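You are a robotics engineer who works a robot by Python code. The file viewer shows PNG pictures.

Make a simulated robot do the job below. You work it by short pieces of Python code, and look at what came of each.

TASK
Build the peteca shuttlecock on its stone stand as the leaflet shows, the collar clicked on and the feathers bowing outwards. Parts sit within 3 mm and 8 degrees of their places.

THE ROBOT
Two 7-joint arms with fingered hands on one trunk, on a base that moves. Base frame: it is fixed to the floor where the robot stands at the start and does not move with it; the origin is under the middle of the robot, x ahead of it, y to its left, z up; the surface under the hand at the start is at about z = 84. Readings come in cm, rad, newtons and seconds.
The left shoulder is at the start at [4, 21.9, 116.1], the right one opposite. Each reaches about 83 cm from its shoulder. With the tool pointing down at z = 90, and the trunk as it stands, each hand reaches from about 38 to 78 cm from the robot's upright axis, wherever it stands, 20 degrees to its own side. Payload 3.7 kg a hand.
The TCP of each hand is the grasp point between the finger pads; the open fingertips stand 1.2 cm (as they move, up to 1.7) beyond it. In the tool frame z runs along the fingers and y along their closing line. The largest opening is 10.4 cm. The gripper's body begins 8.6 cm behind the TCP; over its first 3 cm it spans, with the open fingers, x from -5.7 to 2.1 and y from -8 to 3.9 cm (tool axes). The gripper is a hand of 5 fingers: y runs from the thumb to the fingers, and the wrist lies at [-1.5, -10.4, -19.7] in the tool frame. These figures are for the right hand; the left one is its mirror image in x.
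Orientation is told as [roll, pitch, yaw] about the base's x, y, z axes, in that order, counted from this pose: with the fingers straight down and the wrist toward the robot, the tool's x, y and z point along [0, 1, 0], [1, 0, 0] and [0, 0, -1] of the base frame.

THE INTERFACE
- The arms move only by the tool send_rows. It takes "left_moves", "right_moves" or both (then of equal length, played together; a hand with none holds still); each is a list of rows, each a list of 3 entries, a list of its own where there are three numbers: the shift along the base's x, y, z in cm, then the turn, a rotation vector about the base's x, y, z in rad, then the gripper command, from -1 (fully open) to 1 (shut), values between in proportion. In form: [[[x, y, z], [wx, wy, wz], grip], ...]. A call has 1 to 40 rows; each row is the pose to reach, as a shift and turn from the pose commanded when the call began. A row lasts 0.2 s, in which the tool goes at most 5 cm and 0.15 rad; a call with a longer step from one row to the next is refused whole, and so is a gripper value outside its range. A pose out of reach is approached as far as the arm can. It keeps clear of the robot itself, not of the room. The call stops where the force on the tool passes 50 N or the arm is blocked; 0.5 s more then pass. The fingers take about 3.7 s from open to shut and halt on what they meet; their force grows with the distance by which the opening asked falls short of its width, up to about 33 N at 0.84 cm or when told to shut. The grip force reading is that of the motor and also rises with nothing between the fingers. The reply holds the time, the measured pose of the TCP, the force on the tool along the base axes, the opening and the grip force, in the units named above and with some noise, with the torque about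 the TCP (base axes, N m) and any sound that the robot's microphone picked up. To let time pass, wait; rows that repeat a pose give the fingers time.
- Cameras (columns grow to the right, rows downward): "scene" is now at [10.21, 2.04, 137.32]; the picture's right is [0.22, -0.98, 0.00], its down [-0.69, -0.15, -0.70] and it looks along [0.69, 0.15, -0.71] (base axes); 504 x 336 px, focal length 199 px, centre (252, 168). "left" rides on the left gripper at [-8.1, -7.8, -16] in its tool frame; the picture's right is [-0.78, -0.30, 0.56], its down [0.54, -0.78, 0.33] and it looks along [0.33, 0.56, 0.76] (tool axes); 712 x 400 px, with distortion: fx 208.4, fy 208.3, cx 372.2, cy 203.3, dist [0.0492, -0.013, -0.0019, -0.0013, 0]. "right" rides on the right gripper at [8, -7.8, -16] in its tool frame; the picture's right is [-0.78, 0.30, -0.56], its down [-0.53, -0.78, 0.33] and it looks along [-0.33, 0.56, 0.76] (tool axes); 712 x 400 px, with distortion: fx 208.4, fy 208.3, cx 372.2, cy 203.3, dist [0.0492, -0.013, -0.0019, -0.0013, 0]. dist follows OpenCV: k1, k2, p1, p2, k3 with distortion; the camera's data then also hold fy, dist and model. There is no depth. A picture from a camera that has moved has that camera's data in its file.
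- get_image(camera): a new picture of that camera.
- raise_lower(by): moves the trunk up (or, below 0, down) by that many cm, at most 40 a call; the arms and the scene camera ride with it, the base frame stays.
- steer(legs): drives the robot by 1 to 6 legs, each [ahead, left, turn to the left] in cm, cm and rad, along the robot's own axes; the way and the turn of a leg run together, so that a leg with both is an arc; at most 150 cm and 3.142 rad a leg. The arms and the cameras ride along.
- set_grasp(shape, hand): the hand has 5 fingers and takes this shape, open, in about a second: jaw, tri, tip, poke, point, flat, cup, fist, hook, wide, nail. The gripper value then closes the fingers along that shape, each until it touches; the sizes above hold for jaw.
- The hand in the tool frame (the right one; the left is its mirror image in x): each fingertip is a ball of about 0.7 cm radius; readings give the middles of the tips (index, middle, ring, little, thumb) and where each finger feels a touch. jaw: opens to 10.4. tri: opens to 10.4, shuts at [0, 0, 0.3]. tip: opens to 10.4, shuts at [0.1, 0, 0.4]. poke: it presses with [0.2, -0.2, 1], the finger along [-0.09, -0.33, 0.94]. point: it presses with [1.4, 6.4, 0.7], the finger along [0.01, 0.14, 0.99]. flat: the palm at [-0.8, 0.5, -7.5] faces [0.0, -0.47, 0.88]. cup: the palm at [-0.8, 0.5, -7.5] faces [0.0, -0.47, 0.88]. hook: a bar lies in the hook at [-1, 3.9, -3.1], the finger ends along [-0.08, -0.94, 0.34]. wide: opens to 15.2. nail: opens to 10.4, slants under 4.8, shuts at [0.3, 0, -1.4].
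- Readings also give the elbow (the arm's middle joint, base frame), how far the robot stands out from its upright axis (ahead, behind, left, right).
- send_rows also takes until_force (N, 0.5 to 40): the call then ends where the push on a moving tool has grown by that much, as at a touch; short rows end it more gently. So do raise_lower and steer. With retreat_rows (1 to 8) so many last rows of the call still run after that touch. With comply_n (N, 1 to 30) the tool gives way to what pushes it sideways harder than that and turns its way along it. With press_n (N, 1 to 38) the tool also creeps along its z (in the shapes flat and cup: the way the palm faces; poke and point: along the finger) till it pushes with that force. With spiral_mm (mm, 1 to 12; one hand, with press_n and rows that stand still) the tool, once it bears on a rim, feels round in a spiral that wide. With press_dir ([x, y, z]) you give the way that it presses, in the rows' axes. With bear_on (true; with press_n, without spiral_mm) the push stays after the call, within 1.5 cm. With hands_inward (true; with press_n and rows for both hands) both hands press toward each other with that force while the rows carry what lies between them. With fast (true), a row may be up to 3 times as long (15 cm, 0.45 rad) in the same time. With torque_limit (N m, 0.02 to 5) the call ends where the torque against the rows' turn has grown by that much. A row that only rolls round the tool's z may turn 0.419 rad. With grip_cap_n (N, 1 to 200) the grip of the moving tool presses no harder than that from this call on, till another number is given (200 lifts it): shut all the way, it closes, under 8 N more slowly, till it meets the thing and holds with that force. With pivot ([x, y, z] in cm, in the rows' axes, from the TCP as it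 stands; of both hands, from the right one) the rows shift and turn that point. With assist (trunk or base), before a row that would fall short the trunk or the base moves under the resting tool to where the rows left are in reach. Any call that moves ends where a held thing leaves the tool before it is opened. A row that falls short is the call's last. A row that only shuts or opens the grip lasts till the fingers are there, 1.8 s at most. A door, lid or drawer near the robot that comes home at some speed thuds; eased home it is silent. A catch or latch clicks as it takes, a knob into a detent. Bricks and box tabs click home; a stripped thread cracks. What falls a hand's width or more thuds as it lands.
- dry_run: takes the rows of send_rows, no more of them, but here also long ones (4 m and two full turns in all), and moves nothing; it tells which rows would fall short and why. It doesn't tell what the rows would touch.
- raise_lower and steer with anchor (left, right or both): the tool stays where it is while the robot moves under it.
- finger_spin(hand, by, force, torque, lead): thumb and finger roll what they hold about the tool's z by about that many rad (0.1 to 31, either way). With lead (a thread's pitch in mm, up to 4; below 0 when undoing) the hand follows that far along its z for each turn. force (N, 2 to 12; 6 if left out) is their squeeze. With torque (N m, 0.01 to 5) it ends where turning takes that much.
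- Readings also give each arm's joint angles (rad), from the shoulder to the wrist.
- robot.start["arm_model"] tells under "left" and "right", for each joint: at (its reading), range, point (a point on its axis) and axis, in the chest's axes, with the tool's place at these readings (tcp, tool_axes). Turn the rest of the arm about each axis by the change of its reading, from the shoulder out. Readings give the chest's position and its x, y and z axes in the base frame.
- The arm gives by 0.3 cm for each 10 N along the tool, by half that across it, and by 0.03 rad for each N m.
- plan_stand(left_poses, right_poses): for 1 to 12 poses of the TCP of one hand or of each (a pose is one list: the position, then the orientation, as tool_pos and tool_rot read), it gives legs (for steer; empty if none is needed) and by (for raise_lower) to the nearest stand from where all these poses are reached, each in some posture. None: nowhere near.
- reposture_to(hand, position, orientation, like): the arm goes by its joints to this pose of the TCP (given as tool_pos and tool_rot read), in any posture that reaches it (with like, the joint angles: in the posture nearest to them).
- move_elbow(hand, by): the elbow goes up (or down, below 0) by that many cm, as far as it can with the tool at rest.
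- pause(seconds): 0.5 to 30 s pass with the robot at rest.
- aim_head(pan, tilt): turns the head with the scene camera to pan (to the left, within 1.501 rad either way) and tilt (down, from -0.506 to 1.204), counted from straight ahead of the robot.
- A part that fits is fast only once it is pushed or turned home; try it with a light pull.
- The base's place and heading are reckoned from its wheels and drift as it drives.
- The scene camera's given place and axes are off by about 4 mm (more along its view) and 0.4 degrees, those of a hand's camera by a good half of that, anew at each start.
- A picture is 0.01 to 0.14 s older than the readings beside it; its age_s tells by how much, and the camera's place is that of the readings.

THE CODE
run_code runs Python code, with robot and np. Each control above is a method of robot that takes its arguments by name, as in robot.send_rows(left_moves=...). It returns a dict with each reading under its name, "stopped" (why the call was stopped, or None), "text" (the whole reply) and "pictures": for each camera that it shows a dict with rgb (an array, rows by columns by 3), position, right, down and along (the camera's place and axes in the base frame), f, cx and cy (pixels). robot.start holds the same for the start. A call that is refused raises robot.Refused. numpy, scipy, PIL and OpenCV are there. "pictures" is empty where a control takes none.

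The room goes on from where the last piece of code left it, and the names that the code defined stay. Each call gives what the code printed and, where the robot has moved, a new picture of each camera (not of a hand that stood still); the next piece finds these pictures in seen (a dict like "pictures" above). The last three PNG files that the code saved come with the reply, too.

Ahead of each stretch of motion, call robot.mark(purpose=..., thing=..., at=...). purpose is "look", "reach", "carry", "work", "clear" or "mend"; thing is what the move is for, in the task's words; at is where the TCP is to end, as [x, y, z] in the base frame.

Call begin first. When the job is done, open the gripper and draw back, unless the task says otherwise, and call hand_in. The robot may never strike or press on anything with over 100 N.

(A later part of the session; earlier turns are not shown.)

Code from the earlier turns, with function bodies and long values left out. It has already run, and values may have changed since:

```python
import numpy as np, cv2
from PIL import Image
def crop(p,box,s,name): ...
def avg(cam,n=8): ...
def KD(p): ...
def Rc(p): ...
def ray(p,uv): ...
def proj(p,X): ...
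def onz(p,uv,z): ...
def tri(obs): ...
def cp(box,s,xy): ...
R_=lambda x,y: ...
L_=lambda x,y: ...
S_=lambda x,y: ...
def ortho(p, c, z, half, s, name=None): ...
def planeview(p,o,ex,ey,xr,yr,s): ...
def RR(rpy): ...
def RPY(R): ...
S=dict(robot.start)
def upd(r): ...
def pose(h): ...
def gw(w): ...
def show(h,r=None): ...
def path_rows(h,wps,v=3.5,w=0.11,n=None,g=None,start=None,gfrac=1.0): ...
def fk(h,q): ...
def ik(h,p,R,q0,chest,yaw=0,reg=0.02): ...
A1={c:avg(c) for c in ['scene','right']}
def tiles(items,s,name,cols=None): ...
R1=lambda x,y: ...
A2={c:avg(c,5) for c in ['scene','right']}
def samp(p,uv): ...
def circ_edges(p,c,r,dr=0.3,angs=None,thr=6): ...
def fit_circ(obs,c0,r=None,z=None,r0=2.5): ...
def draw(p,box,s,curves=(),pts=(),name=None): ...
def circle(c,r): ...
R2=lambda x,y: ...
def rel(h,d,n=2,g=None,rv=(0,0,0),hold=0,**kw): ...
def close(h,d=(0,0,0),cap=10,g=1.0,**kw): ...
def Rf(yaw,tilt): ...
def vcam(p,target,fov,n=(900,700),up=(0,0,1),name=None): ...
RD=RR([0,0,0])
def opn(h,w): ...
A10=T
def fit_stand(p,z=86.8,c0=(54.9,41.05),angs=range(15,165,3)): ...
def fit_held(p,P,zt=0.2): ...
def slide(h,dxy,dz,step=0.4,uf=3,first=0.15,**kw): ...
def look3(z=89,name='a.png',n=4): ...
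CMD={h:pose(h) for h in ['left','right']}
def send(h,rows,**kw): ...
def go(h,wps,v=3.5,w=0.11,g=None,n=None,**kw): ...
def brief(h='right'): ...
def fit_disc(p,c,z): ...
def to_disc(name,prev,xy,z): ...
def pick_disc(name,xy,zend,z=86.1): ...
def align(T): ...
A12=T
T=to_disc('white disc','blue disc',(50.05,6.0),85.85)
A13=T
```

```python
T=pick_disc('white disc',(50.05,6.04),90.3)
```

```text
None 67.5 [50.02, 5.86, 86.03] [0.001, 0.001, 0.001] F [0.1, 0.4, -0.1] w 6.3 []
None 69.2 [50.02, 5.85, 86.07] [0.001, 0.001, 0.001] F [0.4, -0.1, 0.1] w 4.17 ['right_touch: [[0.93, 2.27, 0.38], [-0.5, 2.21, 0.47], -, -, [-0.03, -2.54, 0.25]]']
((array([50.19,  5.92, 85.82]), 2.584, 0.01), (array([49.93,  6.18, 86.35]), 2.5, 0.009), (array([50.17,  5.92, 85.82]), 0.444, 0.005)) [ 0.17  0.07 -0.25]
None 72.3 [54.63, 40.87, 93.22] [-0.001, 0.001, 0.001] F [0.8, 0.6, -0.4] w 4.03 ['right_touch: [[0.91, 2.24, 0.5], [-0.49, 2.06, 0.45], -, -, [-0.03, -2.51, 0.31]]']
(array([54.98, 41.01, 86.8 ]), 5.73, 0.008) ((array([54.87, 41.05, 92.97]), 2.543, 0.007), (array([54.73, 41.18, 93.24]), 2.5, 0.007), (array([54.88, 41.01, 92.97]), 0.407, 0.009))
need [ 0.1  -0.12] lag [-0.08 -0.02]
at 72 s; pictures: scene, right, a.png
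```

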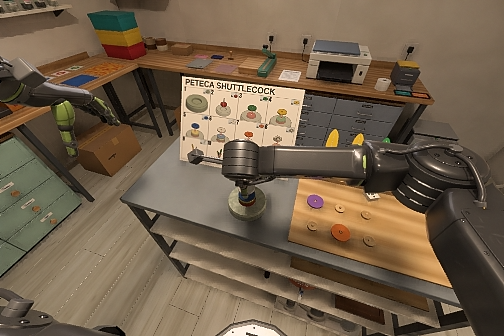

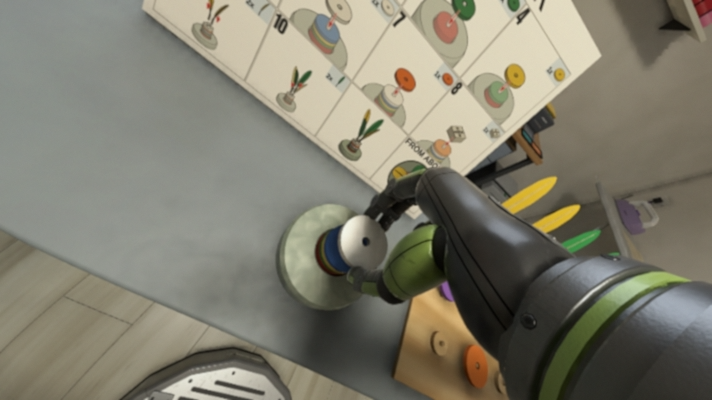

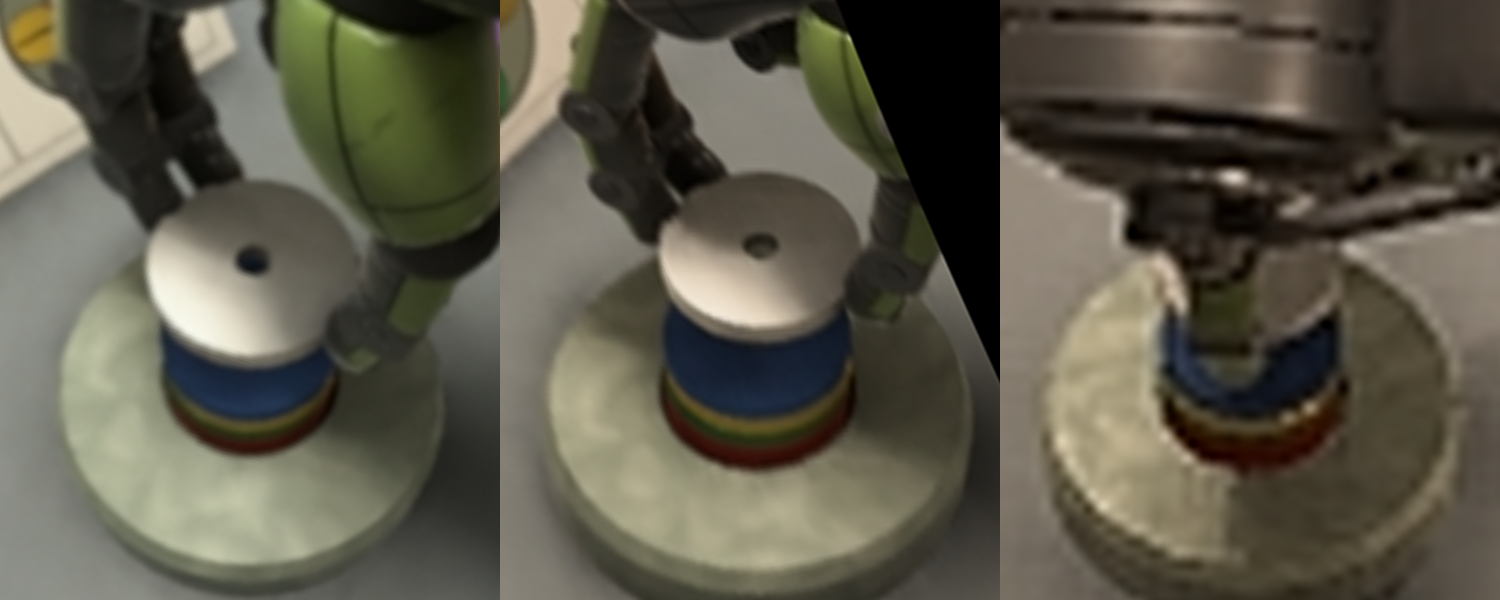

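```python
r=slide('right',(0.13,-0.1),CMD['right'][0][2]-90.2,step=.5,uf=4,first=.25); brief(); T=look3(89)
```

```text
None 74.2 [55.02, 40.77, 90.28] [0.001, -0.001, 0.002] F [0.4, -0.5, 2.0] w 4.03 ['right_touch: [[0.99, 2.32, 0.32], [-0.46, 2.09, 0.38], -, -, [0.01, -2.48, 0.38]]']
at 74 s; pictures: scene, right, a.png
```

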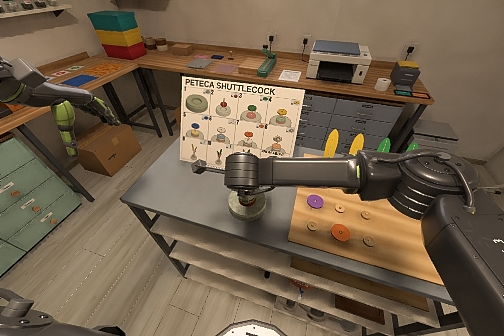

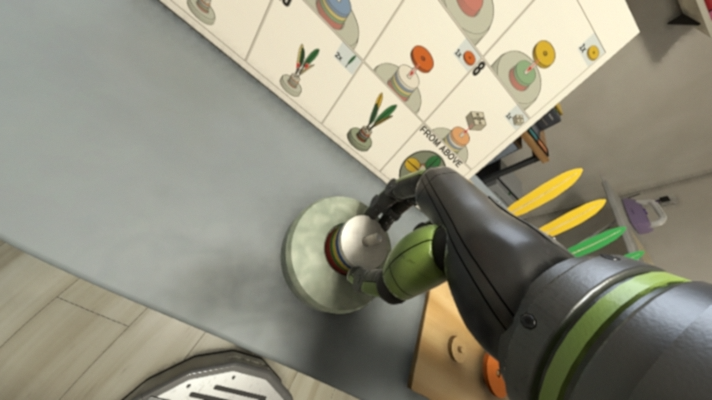

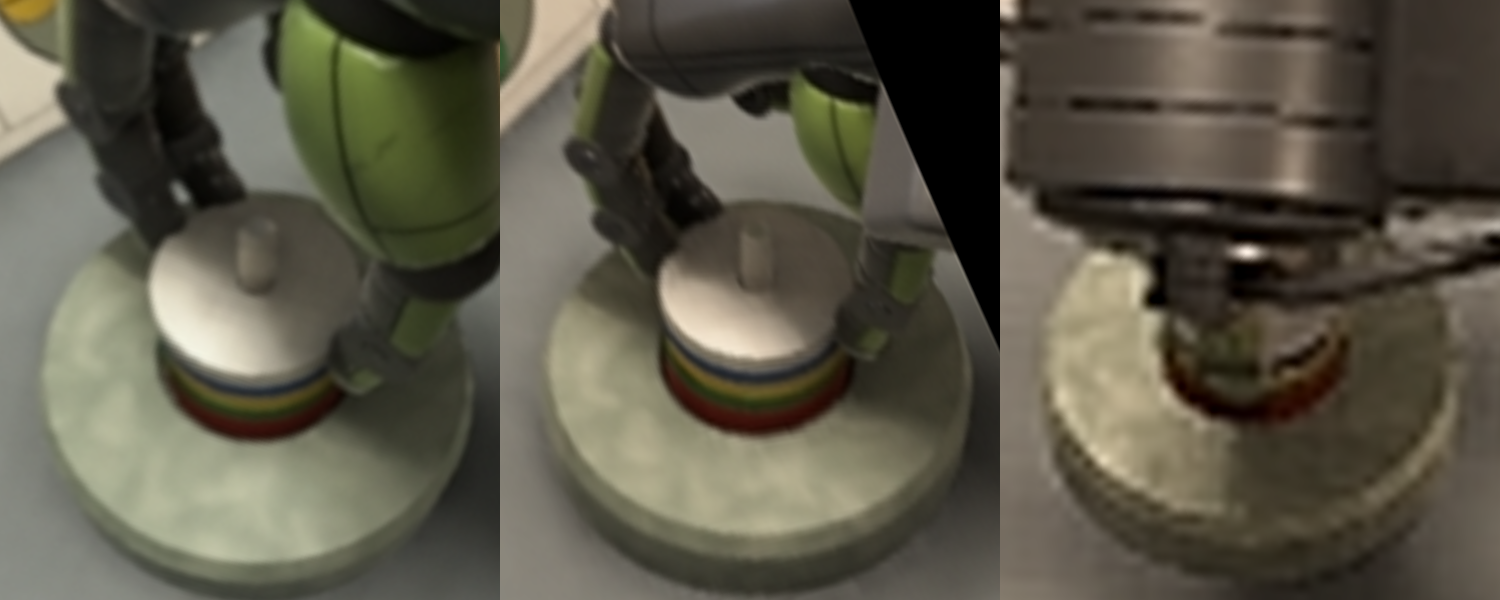

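```python
T=to_disc('orange disc','white disc',(50.6,13.5),85.85); A14=T
```

```text
None 75.5 [54.96, 40.77, 90.16] [0.001, 0.001, 0.001] F [0.3, 0.9, 0.1] w 6.28 []
None 78.3 [50.69, 13.2, 88.57] [0.001, 0.001, 0.002] F [0.3, -0.1, -0.2] w 6.28 []
((array([50.48, 13.59, 85.85]), 2.517, 0.019), (array([50.43, 13.64, 85.98]), 2.5, 0.019))
at 78 s; pictures: scene, right, a.png
```

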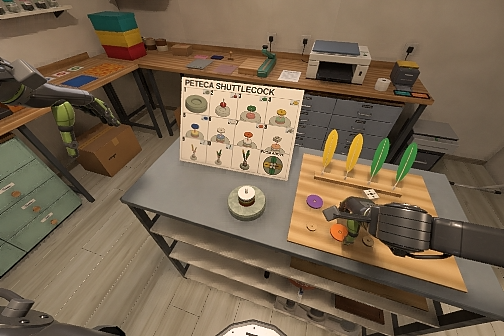

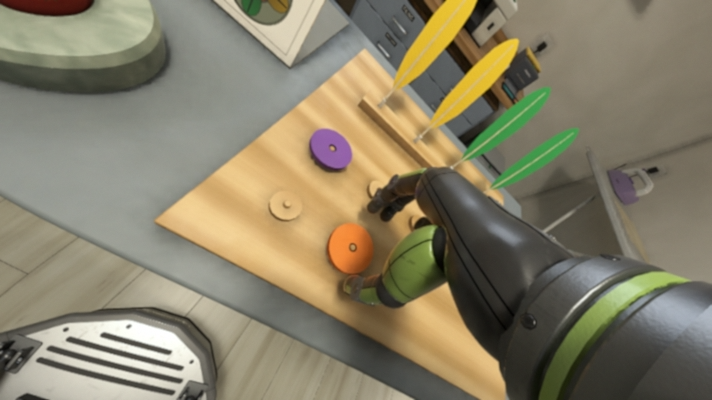

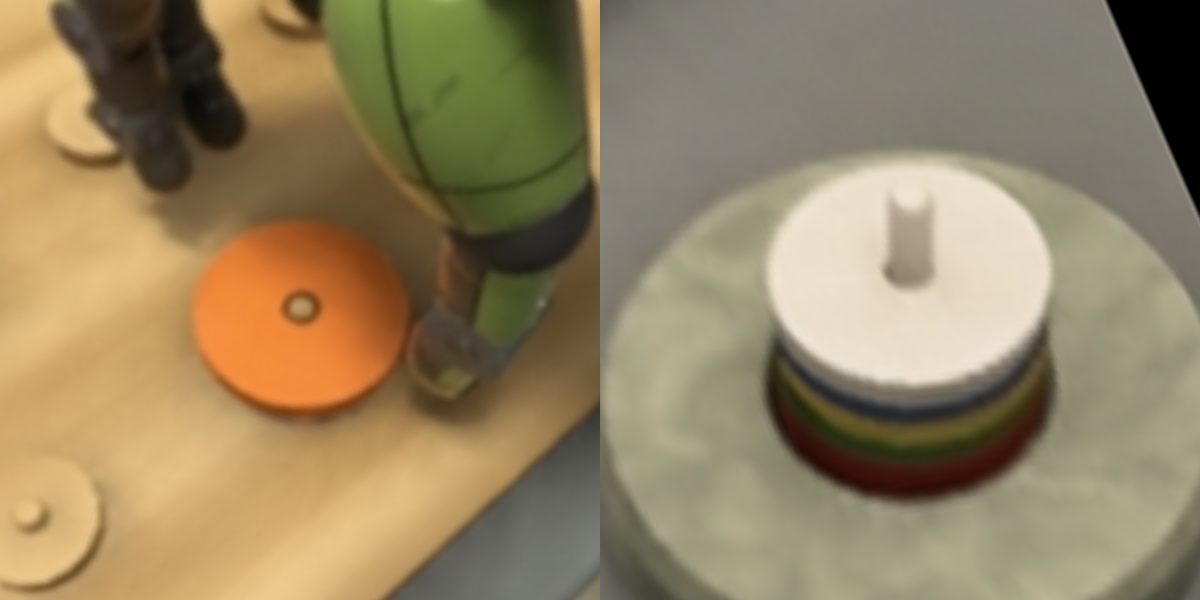

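```python
T=pick_disc('orange disc',(50.48,13.58),90.8)
```

```text
None 79.5 [50.53, 13.42, 86.2] [0.001, 0.001, 0.002] F [0.1, -0.4, -0.5] w 6.28 []
None 81.2 [50.59, 13.47, 86.09] [0.001, 0.001, 0.001] F [-0.8, -0.2, -0.7] w 4.17 ['right_touch: [[0.92, 2.19, 0.43], [-0.57, 2.22, 0.37], -, -, [0.0, -2.52, 0.24]]']
((array([50.64, 13.29, 85.84]), 2.546, 0.007), (array([50.49, 13.44, 86.14]), 2.5, 0.007), (array([50.68, 13.31, 85.84]), 0.458, 0.009)) [ 0.05 -0.18 -0.25]
None 83.8 [54.84, 41.29, 93.15] [-0.001, 0.001, 0.001] F [0.0, 0.1, -0.7] w 4.13 ['right_touch: [[1.01, 2.16, 0.4], [-0.54, 2.13, 0.28], -, -, [0.03, -2.46, 0.33]]']
(array([55.  , 41.16, 86.8 ]), 5.73, 0.009) ((array([54.99, 41.45, 92.9 ]), 2.537, 0.008), (array([54.87, 41.57, 93.14]), 2.5, 0.008), (array([55.01, 41.43, 92.9 ]), 0.42, 0.012))
need [ 0.   -0.36] lag [-0.01  0.11]
at 84 s; pictures: scene, right, a.png
```

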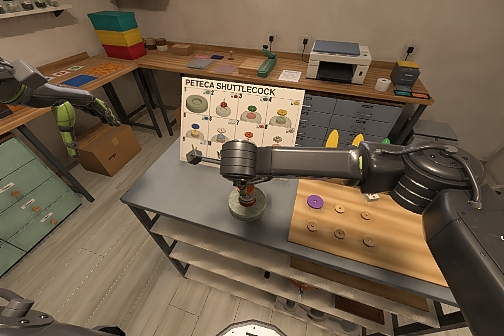

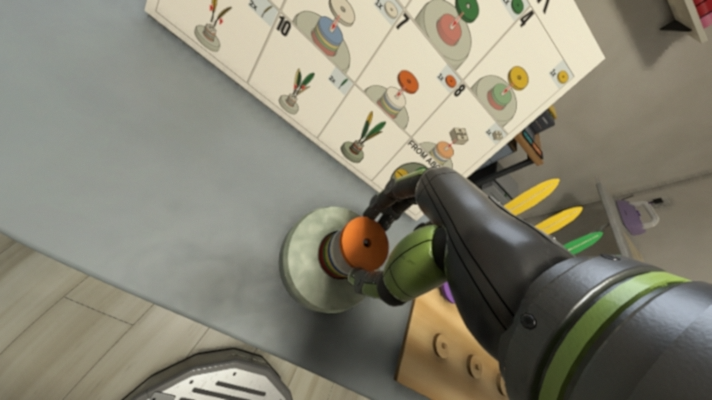

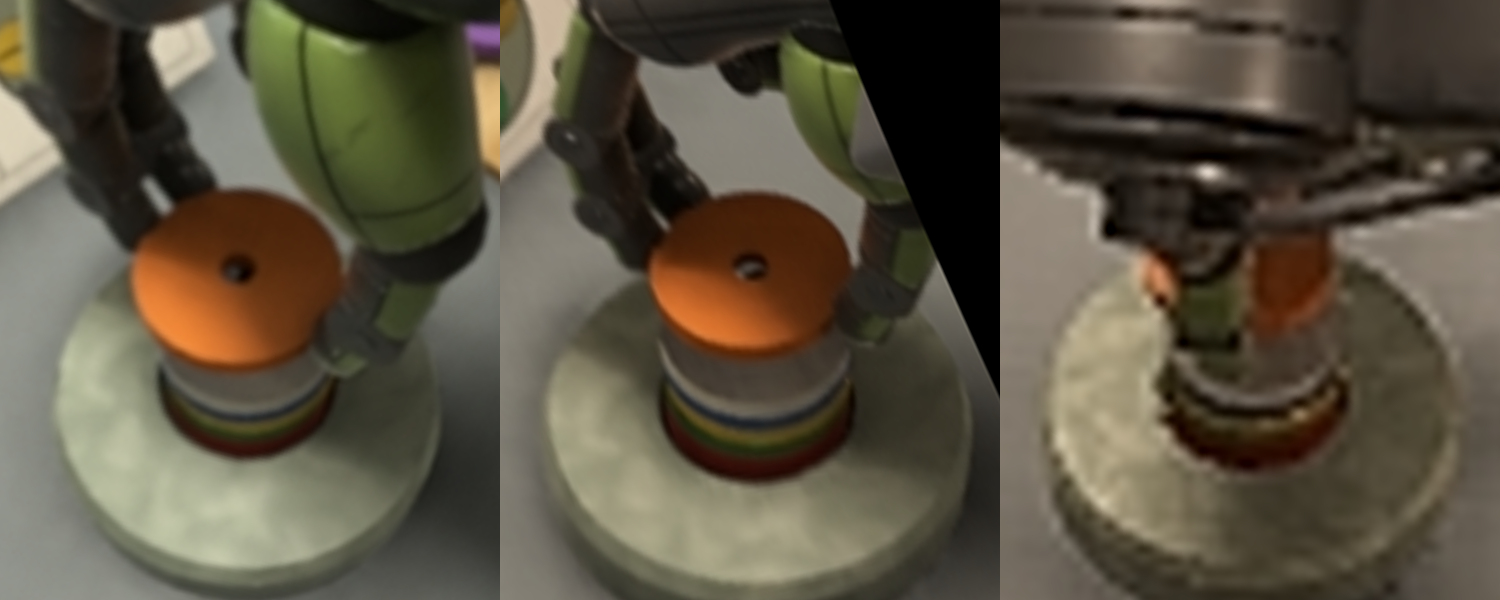

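```python
r=slide('right',(0.02,-0.35),CMD['right'][0][2]-90.75,step=.4,uf=4,first=.15); brief(); T=look3(89)
# collar geometry from the earlier close views
cs2=[cp((170,60),7,x) for x in [(165,237),(568,387),(507,640),(58,508)]]
cs1=[cp((105,175),8,x) for x in [(187,126),(638,197),(532,494),(42,450)]]
CC=[]
for a,b in zip(cs1,cs2):
    X,e=tri([(A1['right'],a),(A2['right'],b)]); print(X,e, onz(A2['right'],b,86.2),onz(A1['right'],a,86.2)); CC.append(onz(A1['right'],a,86.2))
CC=np.array(CC); print([(round(np.linalg.norm(CC[i]-CC[i-1]),2),round(np.degrees(np.arctan2(*(CC[i]-CC[i-1])[[1,0]])),1)) for i in range(4)])
Image.fromarray(np.hstack([ortho(p,(66.2,2.7),86.2,4,60) for p in [A1['right'],A2['right'],A13['right']]])).save('b.png')
X=onz(A2['right'],cs2[3],86.2)
for dz in [1.4,1.6,1.8]: print(dz,proj(A2['right'],X-[0,0,dz]),cp((170,60),7,(83,600)))
```

```text
None 85.7 [54.83, 40.8, 90.91] [0.001, -0.001, 0.001] F [0.0, 0.1, 3.8] w 4.01 ['right_touch: [[0.99, 2.14, 0.52], [-0.52, 2.23, 0.54], -, -, [-0.04, -2.52, 0.28]]']
[66.97  4.73 86.24] [array([0.1, 0. ]), array([-0.1, -0. ])] [67.    4.74 86.2 ] [66.98  4.75 86.2 ]
[68.29  1.57 86.28] [array([-0.3, -0.1]), array([0.3, 0.2])] [68.35  1.62 86.2 ] [68.31  1.57 86.2 ]
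[65.1   0.22 86.38] [array([-0.4, -0.1]), array([0.4, 0.2])] [65.2   0.29 86.2 ] [65.12  0.23 86.2 ]
[63.83  3.34 86.36] [array([-0.3, -0.1]), array([0.3, 0.1])] [63.91  3.43 86.2 ] [63.85  3.39 86.2 ]
[(np.float64(3.42), np.float64(23.4)), (np.float64(3.44), np.float64(-67.3)), (np.float64(3.45), np.float64(-157.3)), (np.float64(3.4), np.float64(112.1))]
1.4 [180.62 144.27] [181.36 145.21]
1.6 [180.99 145.86] [181.36 145.21]
1.8 [181.35 147.42] [181.36 145.21]
at 86 s; pictures: scene, right, a.png, b.png
```

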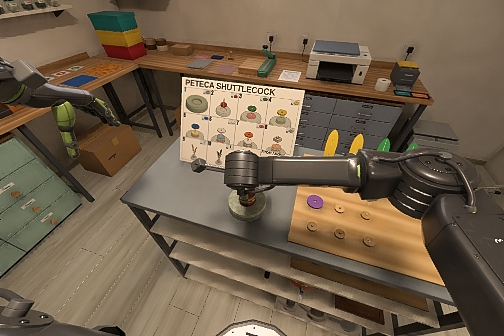

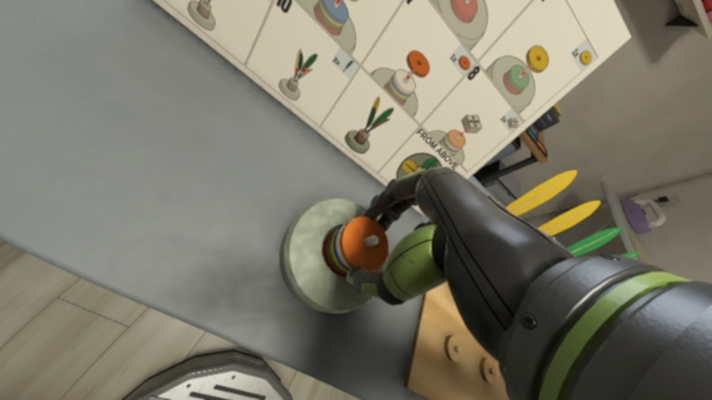

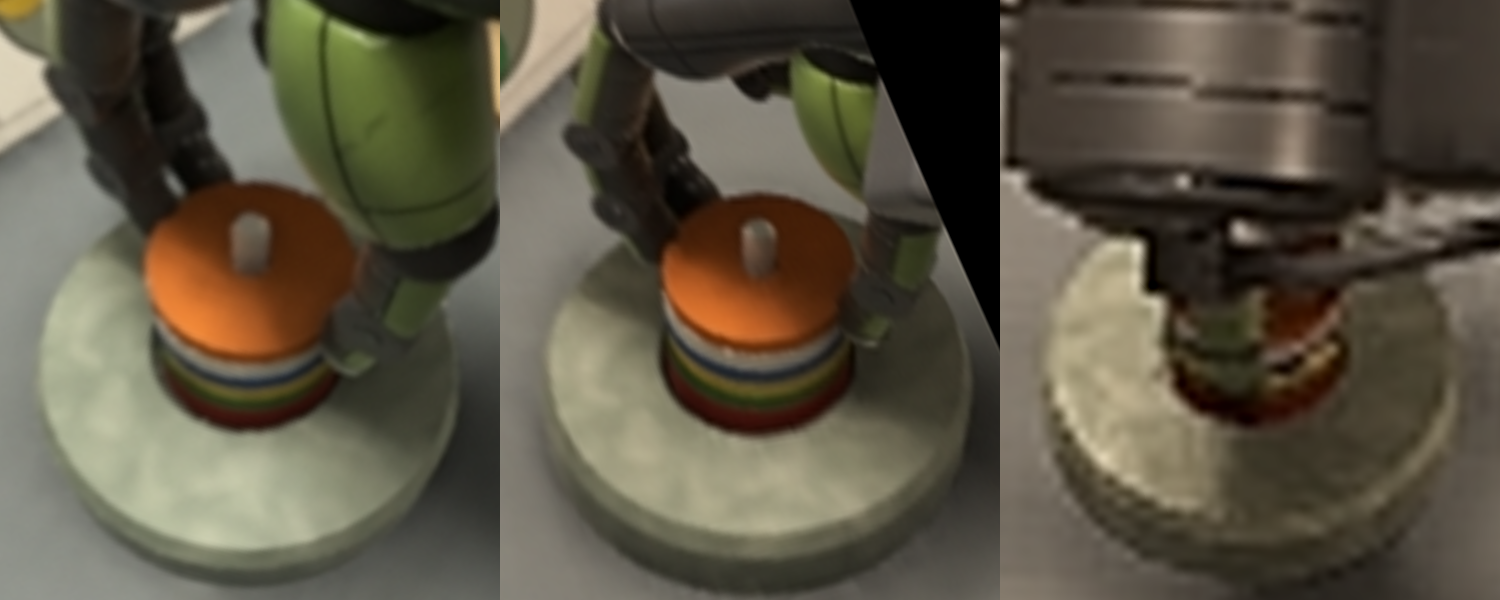

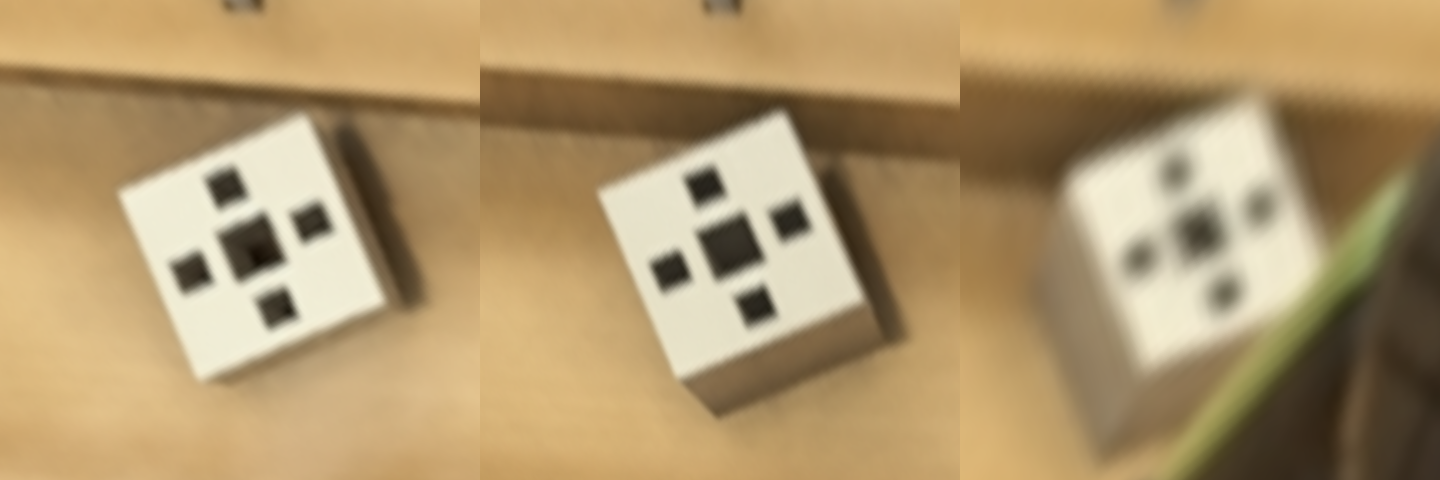

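```python
A15=T
for cz in [116,123]:
  ch=np.array([9.3,29.6,cz]); print('chest',ch)
  for fx,fy in [(76.2,17.5),(75.6,10),(75,2.4),(74.4,-5.2)]:
    q1,e,pts=ik('right',(fx,fy,97),Rf(-.075,.38),np.array([1.5,.3,-1.6,1,-1.9,1.2,-2.4]),ch); print('pick',fy,q1,round(e,2),pts[3])
  for sg,mx in [(1,61),(-1,301)]:
    q=np.array(S['right_joint angles'])
    for yd in range(0,mx,15):
        y=np.radians(sg*yd); p=np.array([55+5.2*np.cos(y),41+5.2*np.sin(y),104])
        q,e,pts=ik('right',p,Rf(y,.38),q,ch)
        if yd%30==0: print('  ',sg*yd,q,round(e,2),pts[3],'cam',p+Rf(y,.38)@[8,-7.8,-16])
# feather centre line from the close views
def ridge(p,a,b,n=30,hw=9):
    a=np.array(a,float);b=np.array(b,float);d=(b-a)/np.linalg.norm(b-a);nn=np.array([-d[1],d[0]]);out=[]
    for t in np.linspace(0,1,n):
        s=np.linspace(-hw,hw,91);uv=a+(b-a)*t+s[:,None]*nn;I=samp(p,uv);v=I[:,2]
        j=v.argmax(); w=np.clip(v-(v.max()+np.median(v))/2,0,None)*(abs(s-s[j])<3); out.append((uv*w[:,None]).sum(0)/w.sum())
    return np.array(out)
a=np.radians(-4.3); ex=np.array([np.cos(a),np.sin(a),0]);ey=np.array([-np.sin(a),np.cos(a),0])
ims=[planeview(A1['right'],(70.35,2.62,86),ex,(0,0,1),(-3,8),(-1,17),42),
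planeview(A1['right'],(70.92,10.2,86),ex,(0,0,1),(-3,8),(-1,17),42),
planeview(A10['right'],(70.95,10.35,86),ex,(0,0,1),(-3,8),(-1,17),42)]
Image.fromarray(np.hstack(ims)).save('a.png')
print(tri([(A1['right'],cp((165,145),9,(668-450,226))),(A2['right'],cp((170,60),7,(604,150))),(A13['right'],(419.6,135))]))
print(tri([(A1['right'],cp((240,190),9,(1126-900,257))),(A2['right'],cp((300,90),7,(1014-770,402)))]))
print(tri([(A1['right'],cp((70,85),9,(200,212))),(A12['right'],(360.5,131))]))
```

```text
chest [  9.3  29.6 116. ]
pick 17.5 [ 1.61 -0.08 -1.42  0.13 -1.79  1.37 -2.85] 0.1 [ 44.55  11.97 117.66]
pick 10 [ 1.6   0.22 -1.49  0.5  -1.73  1.39 -2.78] 0.0 [ 44.5    2.45 117.2 ]
pick 2.4 [ 1.6   0.37 -1.48  0.55 -1.72  1.39 -2.88] 0.0 [ 43.42  -2.15 117.07]
pick -5.2 [ 1.64  0.52 -1.64  0.61 -1.57  1.32 -2.95] 0.83 [ 41.57  -6.62 117.99]
   0 [ 1.67 -0.16 -1.34  0.96 -1.85  1.68 -2.05] 0.0 [ 43.92  14.51 119.58] cam [ 58.89  49.   121.75]
   30 [ 1.68 -0.23 -1.34  0.86 -1.77  1.57 -2.59] 0.0 [ 43.33  16.62 119.79] cam [ 54.37  49.87 121.75]
   60 [ 1.73 -0.21 -1.45  0.97 -1.57  1.44 -2.95] 1.57 [ 43.32  15.98 121.14] cam [ 50.02  48.37 121.75]
   0 [ 1.67 -0.16 -1.34  0.96 -1.85  1.68 -2.05] 0.0 [ 43.92  14.51 119.58] cam [ 58.89  49.   121.75]
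   -30 [ 1.66 -0.1  -1.34  1.08 -1.86  1.84 -1.49] 0.0 [ 44.33  12.57 119.36] cam [ 62.37  45.98 121.75]
   -60 [ 1.68 -0.06 -1.38  1.19 -1.75  1.96 -0.9 ] 0.0 [ 44.46  11.19 119.92] cam [ 63.87  41.63 121.75]
   -90 [ 1.76 -0.04 -1.49  1.26 -1.49  1.96 -0.28] 0.0 [ 44.17  10.66 122.09] cam [ 63.    37.11 121.75]
   -120 [ 1.76 -0.06 -1.49  1.27 -1.32  1.95  0.33] 0.0 [ 44.05  11.42 122.24] cam [ 59.98  33.63 121.75]
   -150 [ 1.79 -0.11 -1.52  1.23 -1.17  1.85  0.87] 0.0 [ 43.7   12.88 122.85] cam [ 55.63  32.13 121.75]
   -180 [ 1.83 -0.17 -1.58  1.15 -1.06  1.7   1.34] 0.0 [ 43.06  14.69 123.9 ] cam [ 51.11  33.   121.75]
   -210 [ 1.84 -0.23 -1.61  1.03 -1.03  1.56  1.79] 0.0 [ 42.5   16.5  124.15] cam [ 47.63  36.02 121.75]
   -240 [ 1.86 -0.27 -1.67  0.91 -1.03  1.45  2.22] 0.0 [ 41.93  17.91 124.49] cam [ 46.13  40.37 121.75]
   -270 [ 1.89 -0.3  -1.75  0.82 -1.04  1.35  2.66] 0.0 [ 41.52  18.61 124.97] cam [ 47.    44.89 121.75]
   -300 [ 2.11 -0.35 -2.27  0.84 -0.52  1.1   2.95] 0.72 [ 38.85  19.78 130.05] cam [ 50.02  48.37 121.75]
chest [  9.3  29.6 123. ]
pick 17.5 [ 1.5  -0.08 -1.47  0.13 -1.77  1.26 -2.84] 0.13 [ 44.53  11.97 121.03]
pick 10 [ 1.49  0.22 -1.5   0.5  -1.75  1.28 -2.77] 0.0 [ 44.45   2.54 120.64]
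pick 2.4 [ 1.48  0.37 -1.49  0.54 -1.73  1.27 -2.88] 0.0 [ 43.36  -2.06 120.58]
pick -5.2 [ 1.53  0.51 -1.66  0.6  -1.57  1.2  -2.95] 0.8 [ 41.7   -6.42 121.64]
   0 [ 1.55 -0.13 -1.42  1.03 -1.9   1.58 -2.  ] 0.0 [ 44.31  13.66 122.84] cam [ 58.89  49.   121.75]
   30 [ 1.55 -0.2  -1.41  0.93 -1.83  1.47 -2.54] 0.0 [ 43.82  15.74 122.87] cam [ 54.37  49.87 121.75]
   60 [ 1.65 -0.2  -1.58  0.99 -1.57  1.31 -2.95] 1.15 [ 43.71  15.81 125.34] cam [ 50.02  48.37 121.75]
   0 [ 1.55 -0.13 -1.42  1.03 -1.9   1.58 -2.  ] 0.0 [ 44.31  13.66 122.84] cam [ 58.89  49.   121.75]
   -30 [ 1.54 -0.07 -1.42  1.14 -1.93  1.74 -1.45] 0.0 [ 44.62  11.8  122.52] cam [ 62.37  45.98 121.75]
   -60 [ 1.51 -0.04 -1.38  1.25 -1.9   1.91 -0.87] 0.0 [ 44.71  10.76 121.57] cam [ 63.87  41.63 121.75]
   -90 [ 1.55 -0.03 -1.43  1.31 -1.7   1.96 -0.25] 0.0 [ 44.78  10.39 122.57] cam [ 63.    37.11 121.75]
   -120 [ 1.54 -0.06 -1.43  1.33 -1.54  1.96  0.35] 0.0 [ 44.69  11.22 122.37] cam [ 59.98  33.63 121.75]
   -150 [ 1.51 -0.11 -1.39  1.29 -1.47  1.91  0.91] 0.0 [ 44.42  12.87 121.51] cam [ 55.63  32.13 121.75]
   -180 [ 1.49 -0.17 -1.36  1.2  -1.46  1.81  1.41] 0.0 [ 44.01  14.77 121.12] cam [ 51.11  33.   121.75]
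   -210 [ 1.49 -0.23 -1.34  1.09 -1.49  1.68  1.86] 0.0 [ 43.56  16.47 121.21] cam [ 47.63  36.02 121.75]
   -240 [ 1.51 -0.27 -1.35  0.98 -1.55  1.57  2.29] 0.0 [ 43.21  17.65 121.65] cam [ 46.13  40.37 121.75]
   -270 [ 1.53 -0.28 -1.36  0.9  -1.64  1.47  2.73] 0.0 [ 43.1   18.01 122.21] cam [ 47.    44.89 121.75]
   -300 [ 1.26 -0.35 -0.78  0.89 -2.34  1.7   2.95] 2.45 [ 41.46  19.7  115.42] cam [ 50.02  48.37 121.75]
(array([70.6 ,  2.76, 87.33]), [array([-0.1, -1. ]), array([-0.3, -1.5]), array([-0.1,  1.3])])
(array([69.77, -4.83, 87.53]), [array([-0.2, -0.1]), array([0.2, 0.2])])
(array([71.25, 10.33, 87.26]), [array([-0.4, -1.4]), array([-0. ,  0.9])])
at 86 s; pictures: a.png
```

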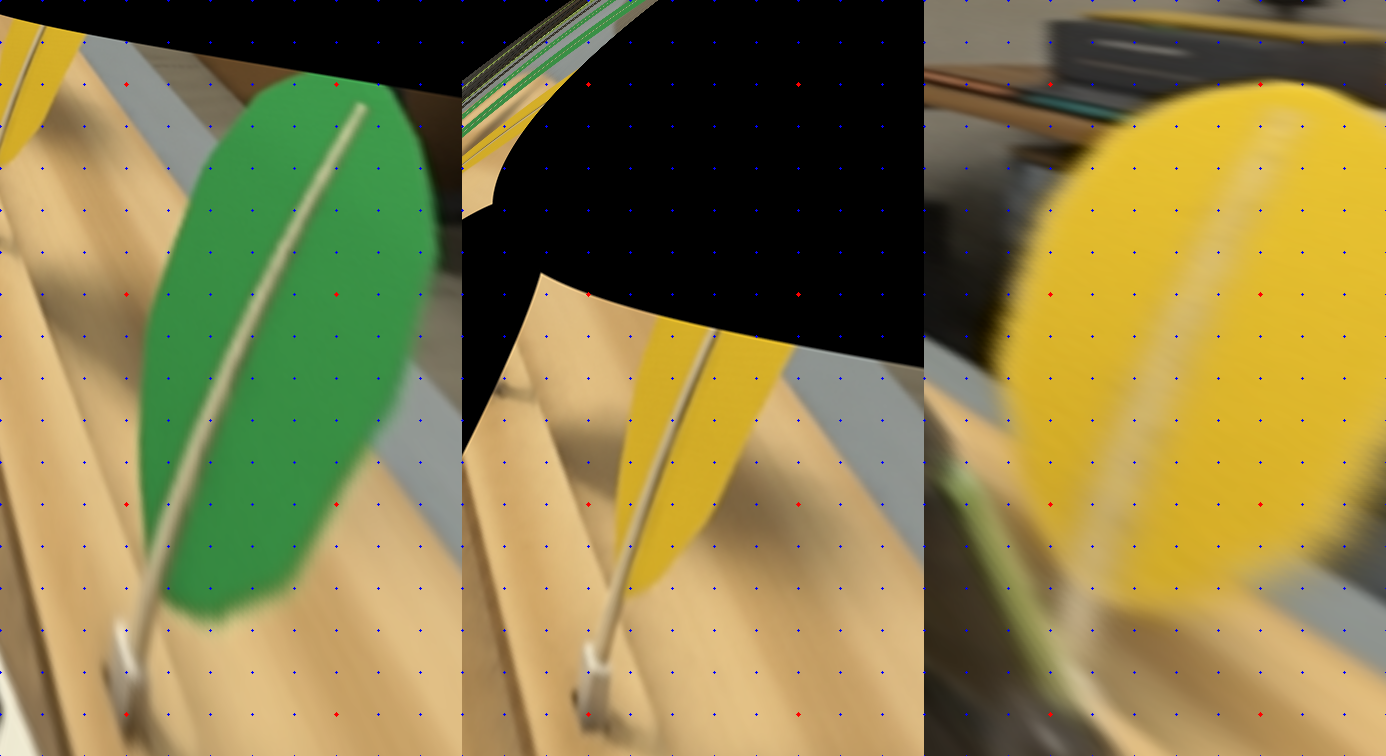

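```python
robot.mark(purpose='clear',thing='orange disc',at=[54.9,40.7,94.8])
opn('right',5.8); brief()
RC=RR([0,0,np.radians(-69)])
robot.mark(purpose='reach',thing='collar',at=[65.8,2.35,86.3])
rows=path_rows('right',[((54.9,40.4,94.6),RD),((57,31,95.5),RR([0,0,-.25])),((64.3,4,93),RR([0,0,-1.15])),((65.6,2.35,89.2),RC)],v=3.6,w=.125,start=CMD['right'])
for rw in rows[4:]: rw[2]=gw(4.4)
print(robot.dry_run(right_moves=rows)['text'])
send('right',rows); show('right')
T={c:avg(c,5) for c in ['right','left']};T['P']=pose('right');A16=T
Image.fromarray(np.hstack([ortho(T['right'],(66.2,2.7),86.25,5,60),vcam(T['left'],(55,41.4,89),13,(600,600))['rgb']])).save('a.png')
```

```text
None 87.0 [55.0, 40.79, 90.73] [0.001, 0.001, 0.001] F [0.3, -0.6, 0.3] w 5.86 []
every row is in reach
right fingertips at the last pose, as now bent (base frame): [[67.7, -0.7, 88.7], [66.2, -1.4, 88.7], [63.1, 1.9, 94.9], [62.0, 1.8, 95.5], [64.3, 5.8, 88.8]]
stopped None | t 90.4
   right tool_pos [65.6, 2.33, 89.06]
   right tool_rot [-0.007, 0.0, -1.21]
   right ft_force [0.7, -0.5, 0.2]
   right torque [-0.02, 0.02, -0.02]
   right width 4.24
   right grasp_force 0.1
   right fingertips [[0.82, 2.95, 0.34], [-0.78, 2.89, 0.31], [-2.52, -0.75, -5.49], [-3.57, -0.87, -6.28], [0.08, -3.12, 0.37]]
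   right joint angles [1.468, 0.616, -1.641, 1.466, -2.206, 1.751, -1.086]
at 90 s; pictures: scene, right, a.png
```

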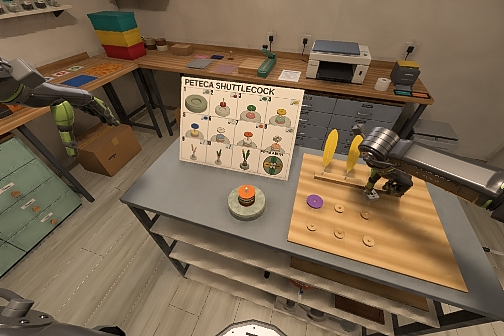

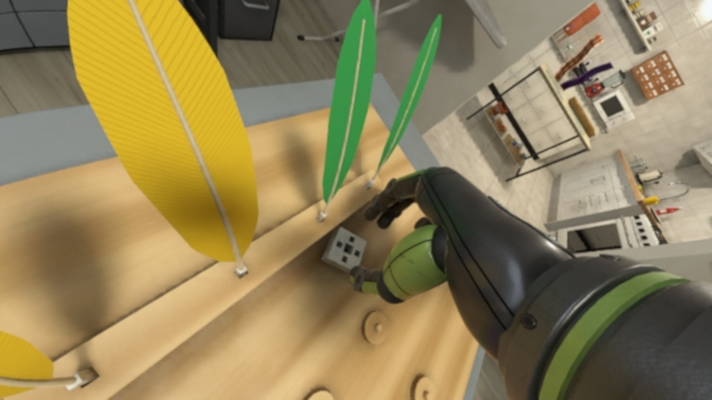

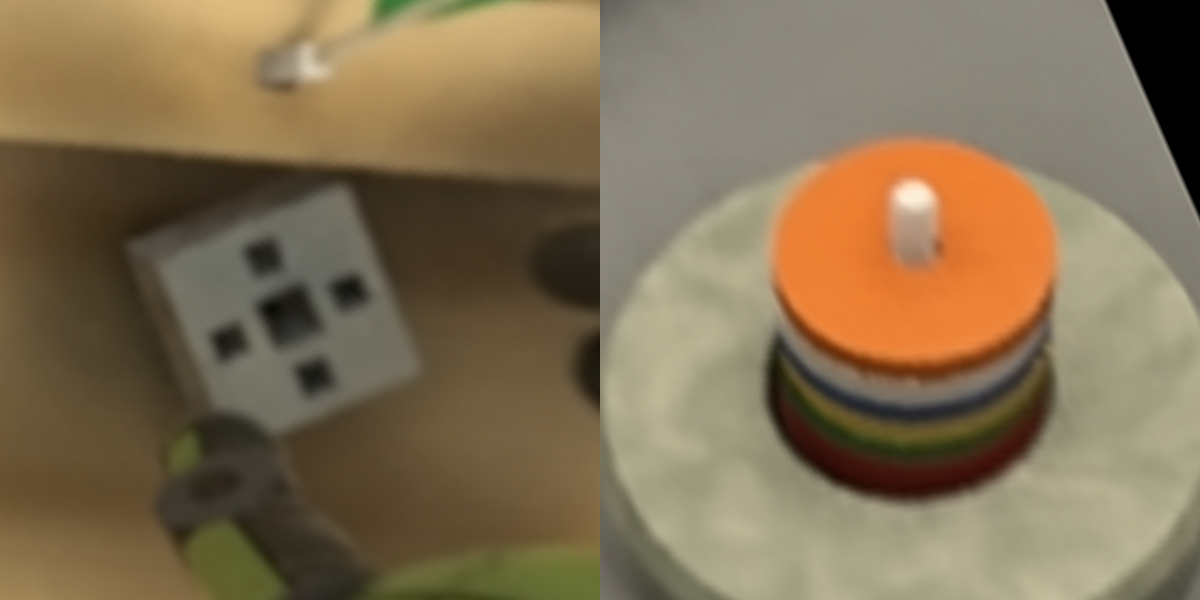

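```python
RC=RR([0,0,np.radians(-67.5)])
go('right',[((65.44,2.62,88),RC),((65.44,2.62,86.35),RC)],v=1.4); brief()
if 'right_touch' not in S['text']:
    close('right',cap=22); show('right')
T={c:avg(c,5) for c in ['right']};T['P']=pose('right');A17=T
Image.fromarray(np.hstack([ortho(T['right'],(66.0,2.8),86.25,5,60),vcam(T['right'],(66,2.8,86),34,(600,600))['rgb']])).save('a.png')
```

```text
None 91.6 [65.49, 2.57, 86.39] [-0.002, -0.003, -1.186] F [-0.1, -0.6, 0.3] w 4.24 []
stopped None | t 92.9
   right tool_pos [65.48, 2.57, 86.4]
   right tool_rot [-0.002, -0.003, -1.186]
   right ft_force [0.1, 0.2, -0.5]
   right torque [-0.02, 0.0, 0.0]
   right width 2.68
   right grasp_force 22.3
   right fingertips [[0.91, 1.95, 0.42], [-0.95, 2.19, 0.43], [-2.48, -0.76, -6.03], [-3.54, -0.67, -6.64], [0.06, -2.23, 0.31]]
   right joint angles [1.424, 0.611, -1.663, 1.463, -2.239, 1.698, -1.07]
  >> left_mean force: [0.22, -0.18, 0.09]
  >> right_mean force: [-0.06, -0.08, 0.09]
  >> right_touch: [[0.87, 1.58, 0.36], [-0.74, 1.8, 0.33], -, -, [0.01, -1.72, 0.3]]
at 93 s; pictures: scene, right, a.png
```

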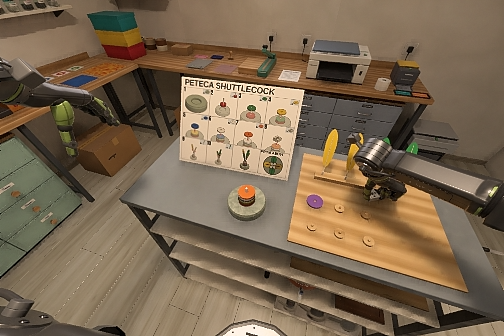

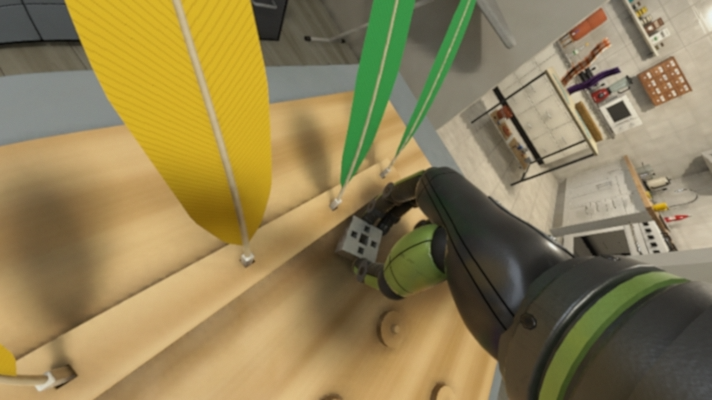

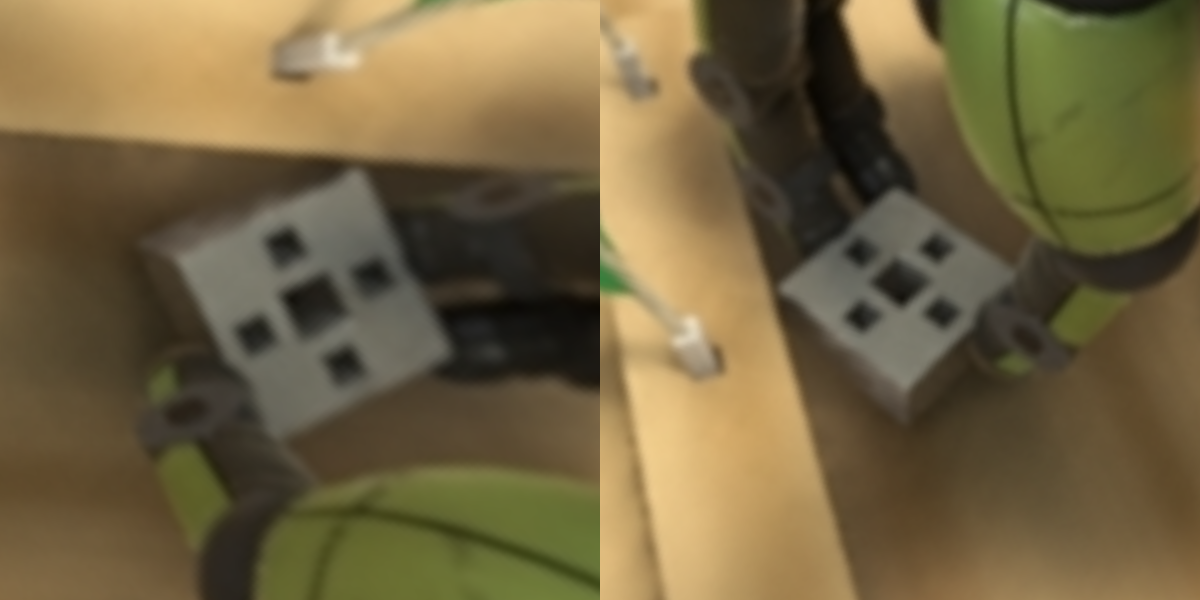

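```python
robot.mark(purpose='carry',thing='collar',at=[54.75,40.55,92.3])
RC2=RR([0,0,np.radians(-7)]);pp=CMD['right'][0]
go('right',[(pp+[-.4,0,2.5],RC),((62,8,94),RR([0,0,-1.0])),((55.5,37,96),RC2),((54.75,40.55,94.3),RC2)],v=3.6,w=.12); show('right')
T=look3(92,n=6);A18=T
def hole_c(p,X,z,half=.42,s=50):
    c=np.array(X[:2],float)
    for it in range(3):
        im=ortho(p,c,z,half,s).astype(float).sum(2); n=im.shape[0]; g=(np.arange(n)+.5)/s-half
        hi=np.percentile(im,85);lo=np.percentile(im,15); w=np.clip((hi-im)/(hi-lo)-.25,0,.4)
        c=c-np.array([(w.sum(1)*g).sum(),(w.sum(0)*g).sum()])/w.sum()
    return c
def fit_collar(p,c,yaw,z):
    H=np.array([hole_c(p,np.array(c[:2])+1.08*np.array([np.cos(yaw+k*np.pi/2),np.sin(yaw+k*np.pi/2)]),z) for k in range(4)])
    c=H.mean(0); zc=((H-c)@[1,1j]*np.exp(-1j*np.arange(4)*np.pi/2)).mean()
    return c,round(np.degrees(np.angle(zc)),1),round(abs(zc),3),H
pp,Rr=T['P'];c=pp+Rr@[.41,.15,.15]
print(fit_stand(T['right'])); print(fit_collar(T['right'],c,-.03,c[2]))
print(fit_collar(A16['right'],(65.93,2.87),.4,86.25)[:3],fit_collar(A17['right'],(65.92,2.58),.46,86.25)[:3],fit_collar(A1['right'],(66.06,2.5),.4,86.25)[:3],fit_collar(A2['right'],(66.1,2.5),.4,86.25)[:3])
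Image.fromarray(np.hstack([ortho(T[k],c,c[2],3.5,70) for k in ['right','left']])).save('b.png')
```

```text
stopped None | t 96.2
   right tool_pos [54.6, 40.43, 94.31]
   right tool_rot [0.001, 0.0, -0.12]
   right ft_force [0.4, 0.2, -0.7]
   right torque [0.01, 0.0, 0.04]
   right width 2.61
   right grasp_force 21.6
   right fingertips [[0.91, 1.95, 0.42], [-0.95, 2.19, 0.43], [-2.48, -0.41, -6.62], [-3.69, -0.49, -7.12], [0.06, -2.23, 0.31]]
   right joint angles [1.574, -0.037, -1.634, 1.625, -2.201, 1.646, -1.36]
  >> right_touch: [[0.91, 1.59, 0.44], [-0.77, 1.72, 0.46], -, -, [-0.03, -1.73, 0.29]]
(array([54.91, 40.98, 86.8 ]), 5.73, 0.008)
(array([54.84, 40.91]), np.float64(-3.4), np.float64(1.1), array([[55.94, 40.79],
       [54.89, 42.02],
       [53.72, 40.97],
       [54.8 , 39.85]]))
(array([65.92,  2.88]), np.float64(22.8), np.float64(1.081)) (array([65.89,  2.55]), np.float64(26.5), np.float64(1.099)) (array([66.06,  2.49]), np.float64(22.8), np.float64(1.083)) (array([66.06,  2.5 ]), np.float64(23.0), np.float64(1.078))
at 96 s; pictures: scene, right, a.png, b.png
```

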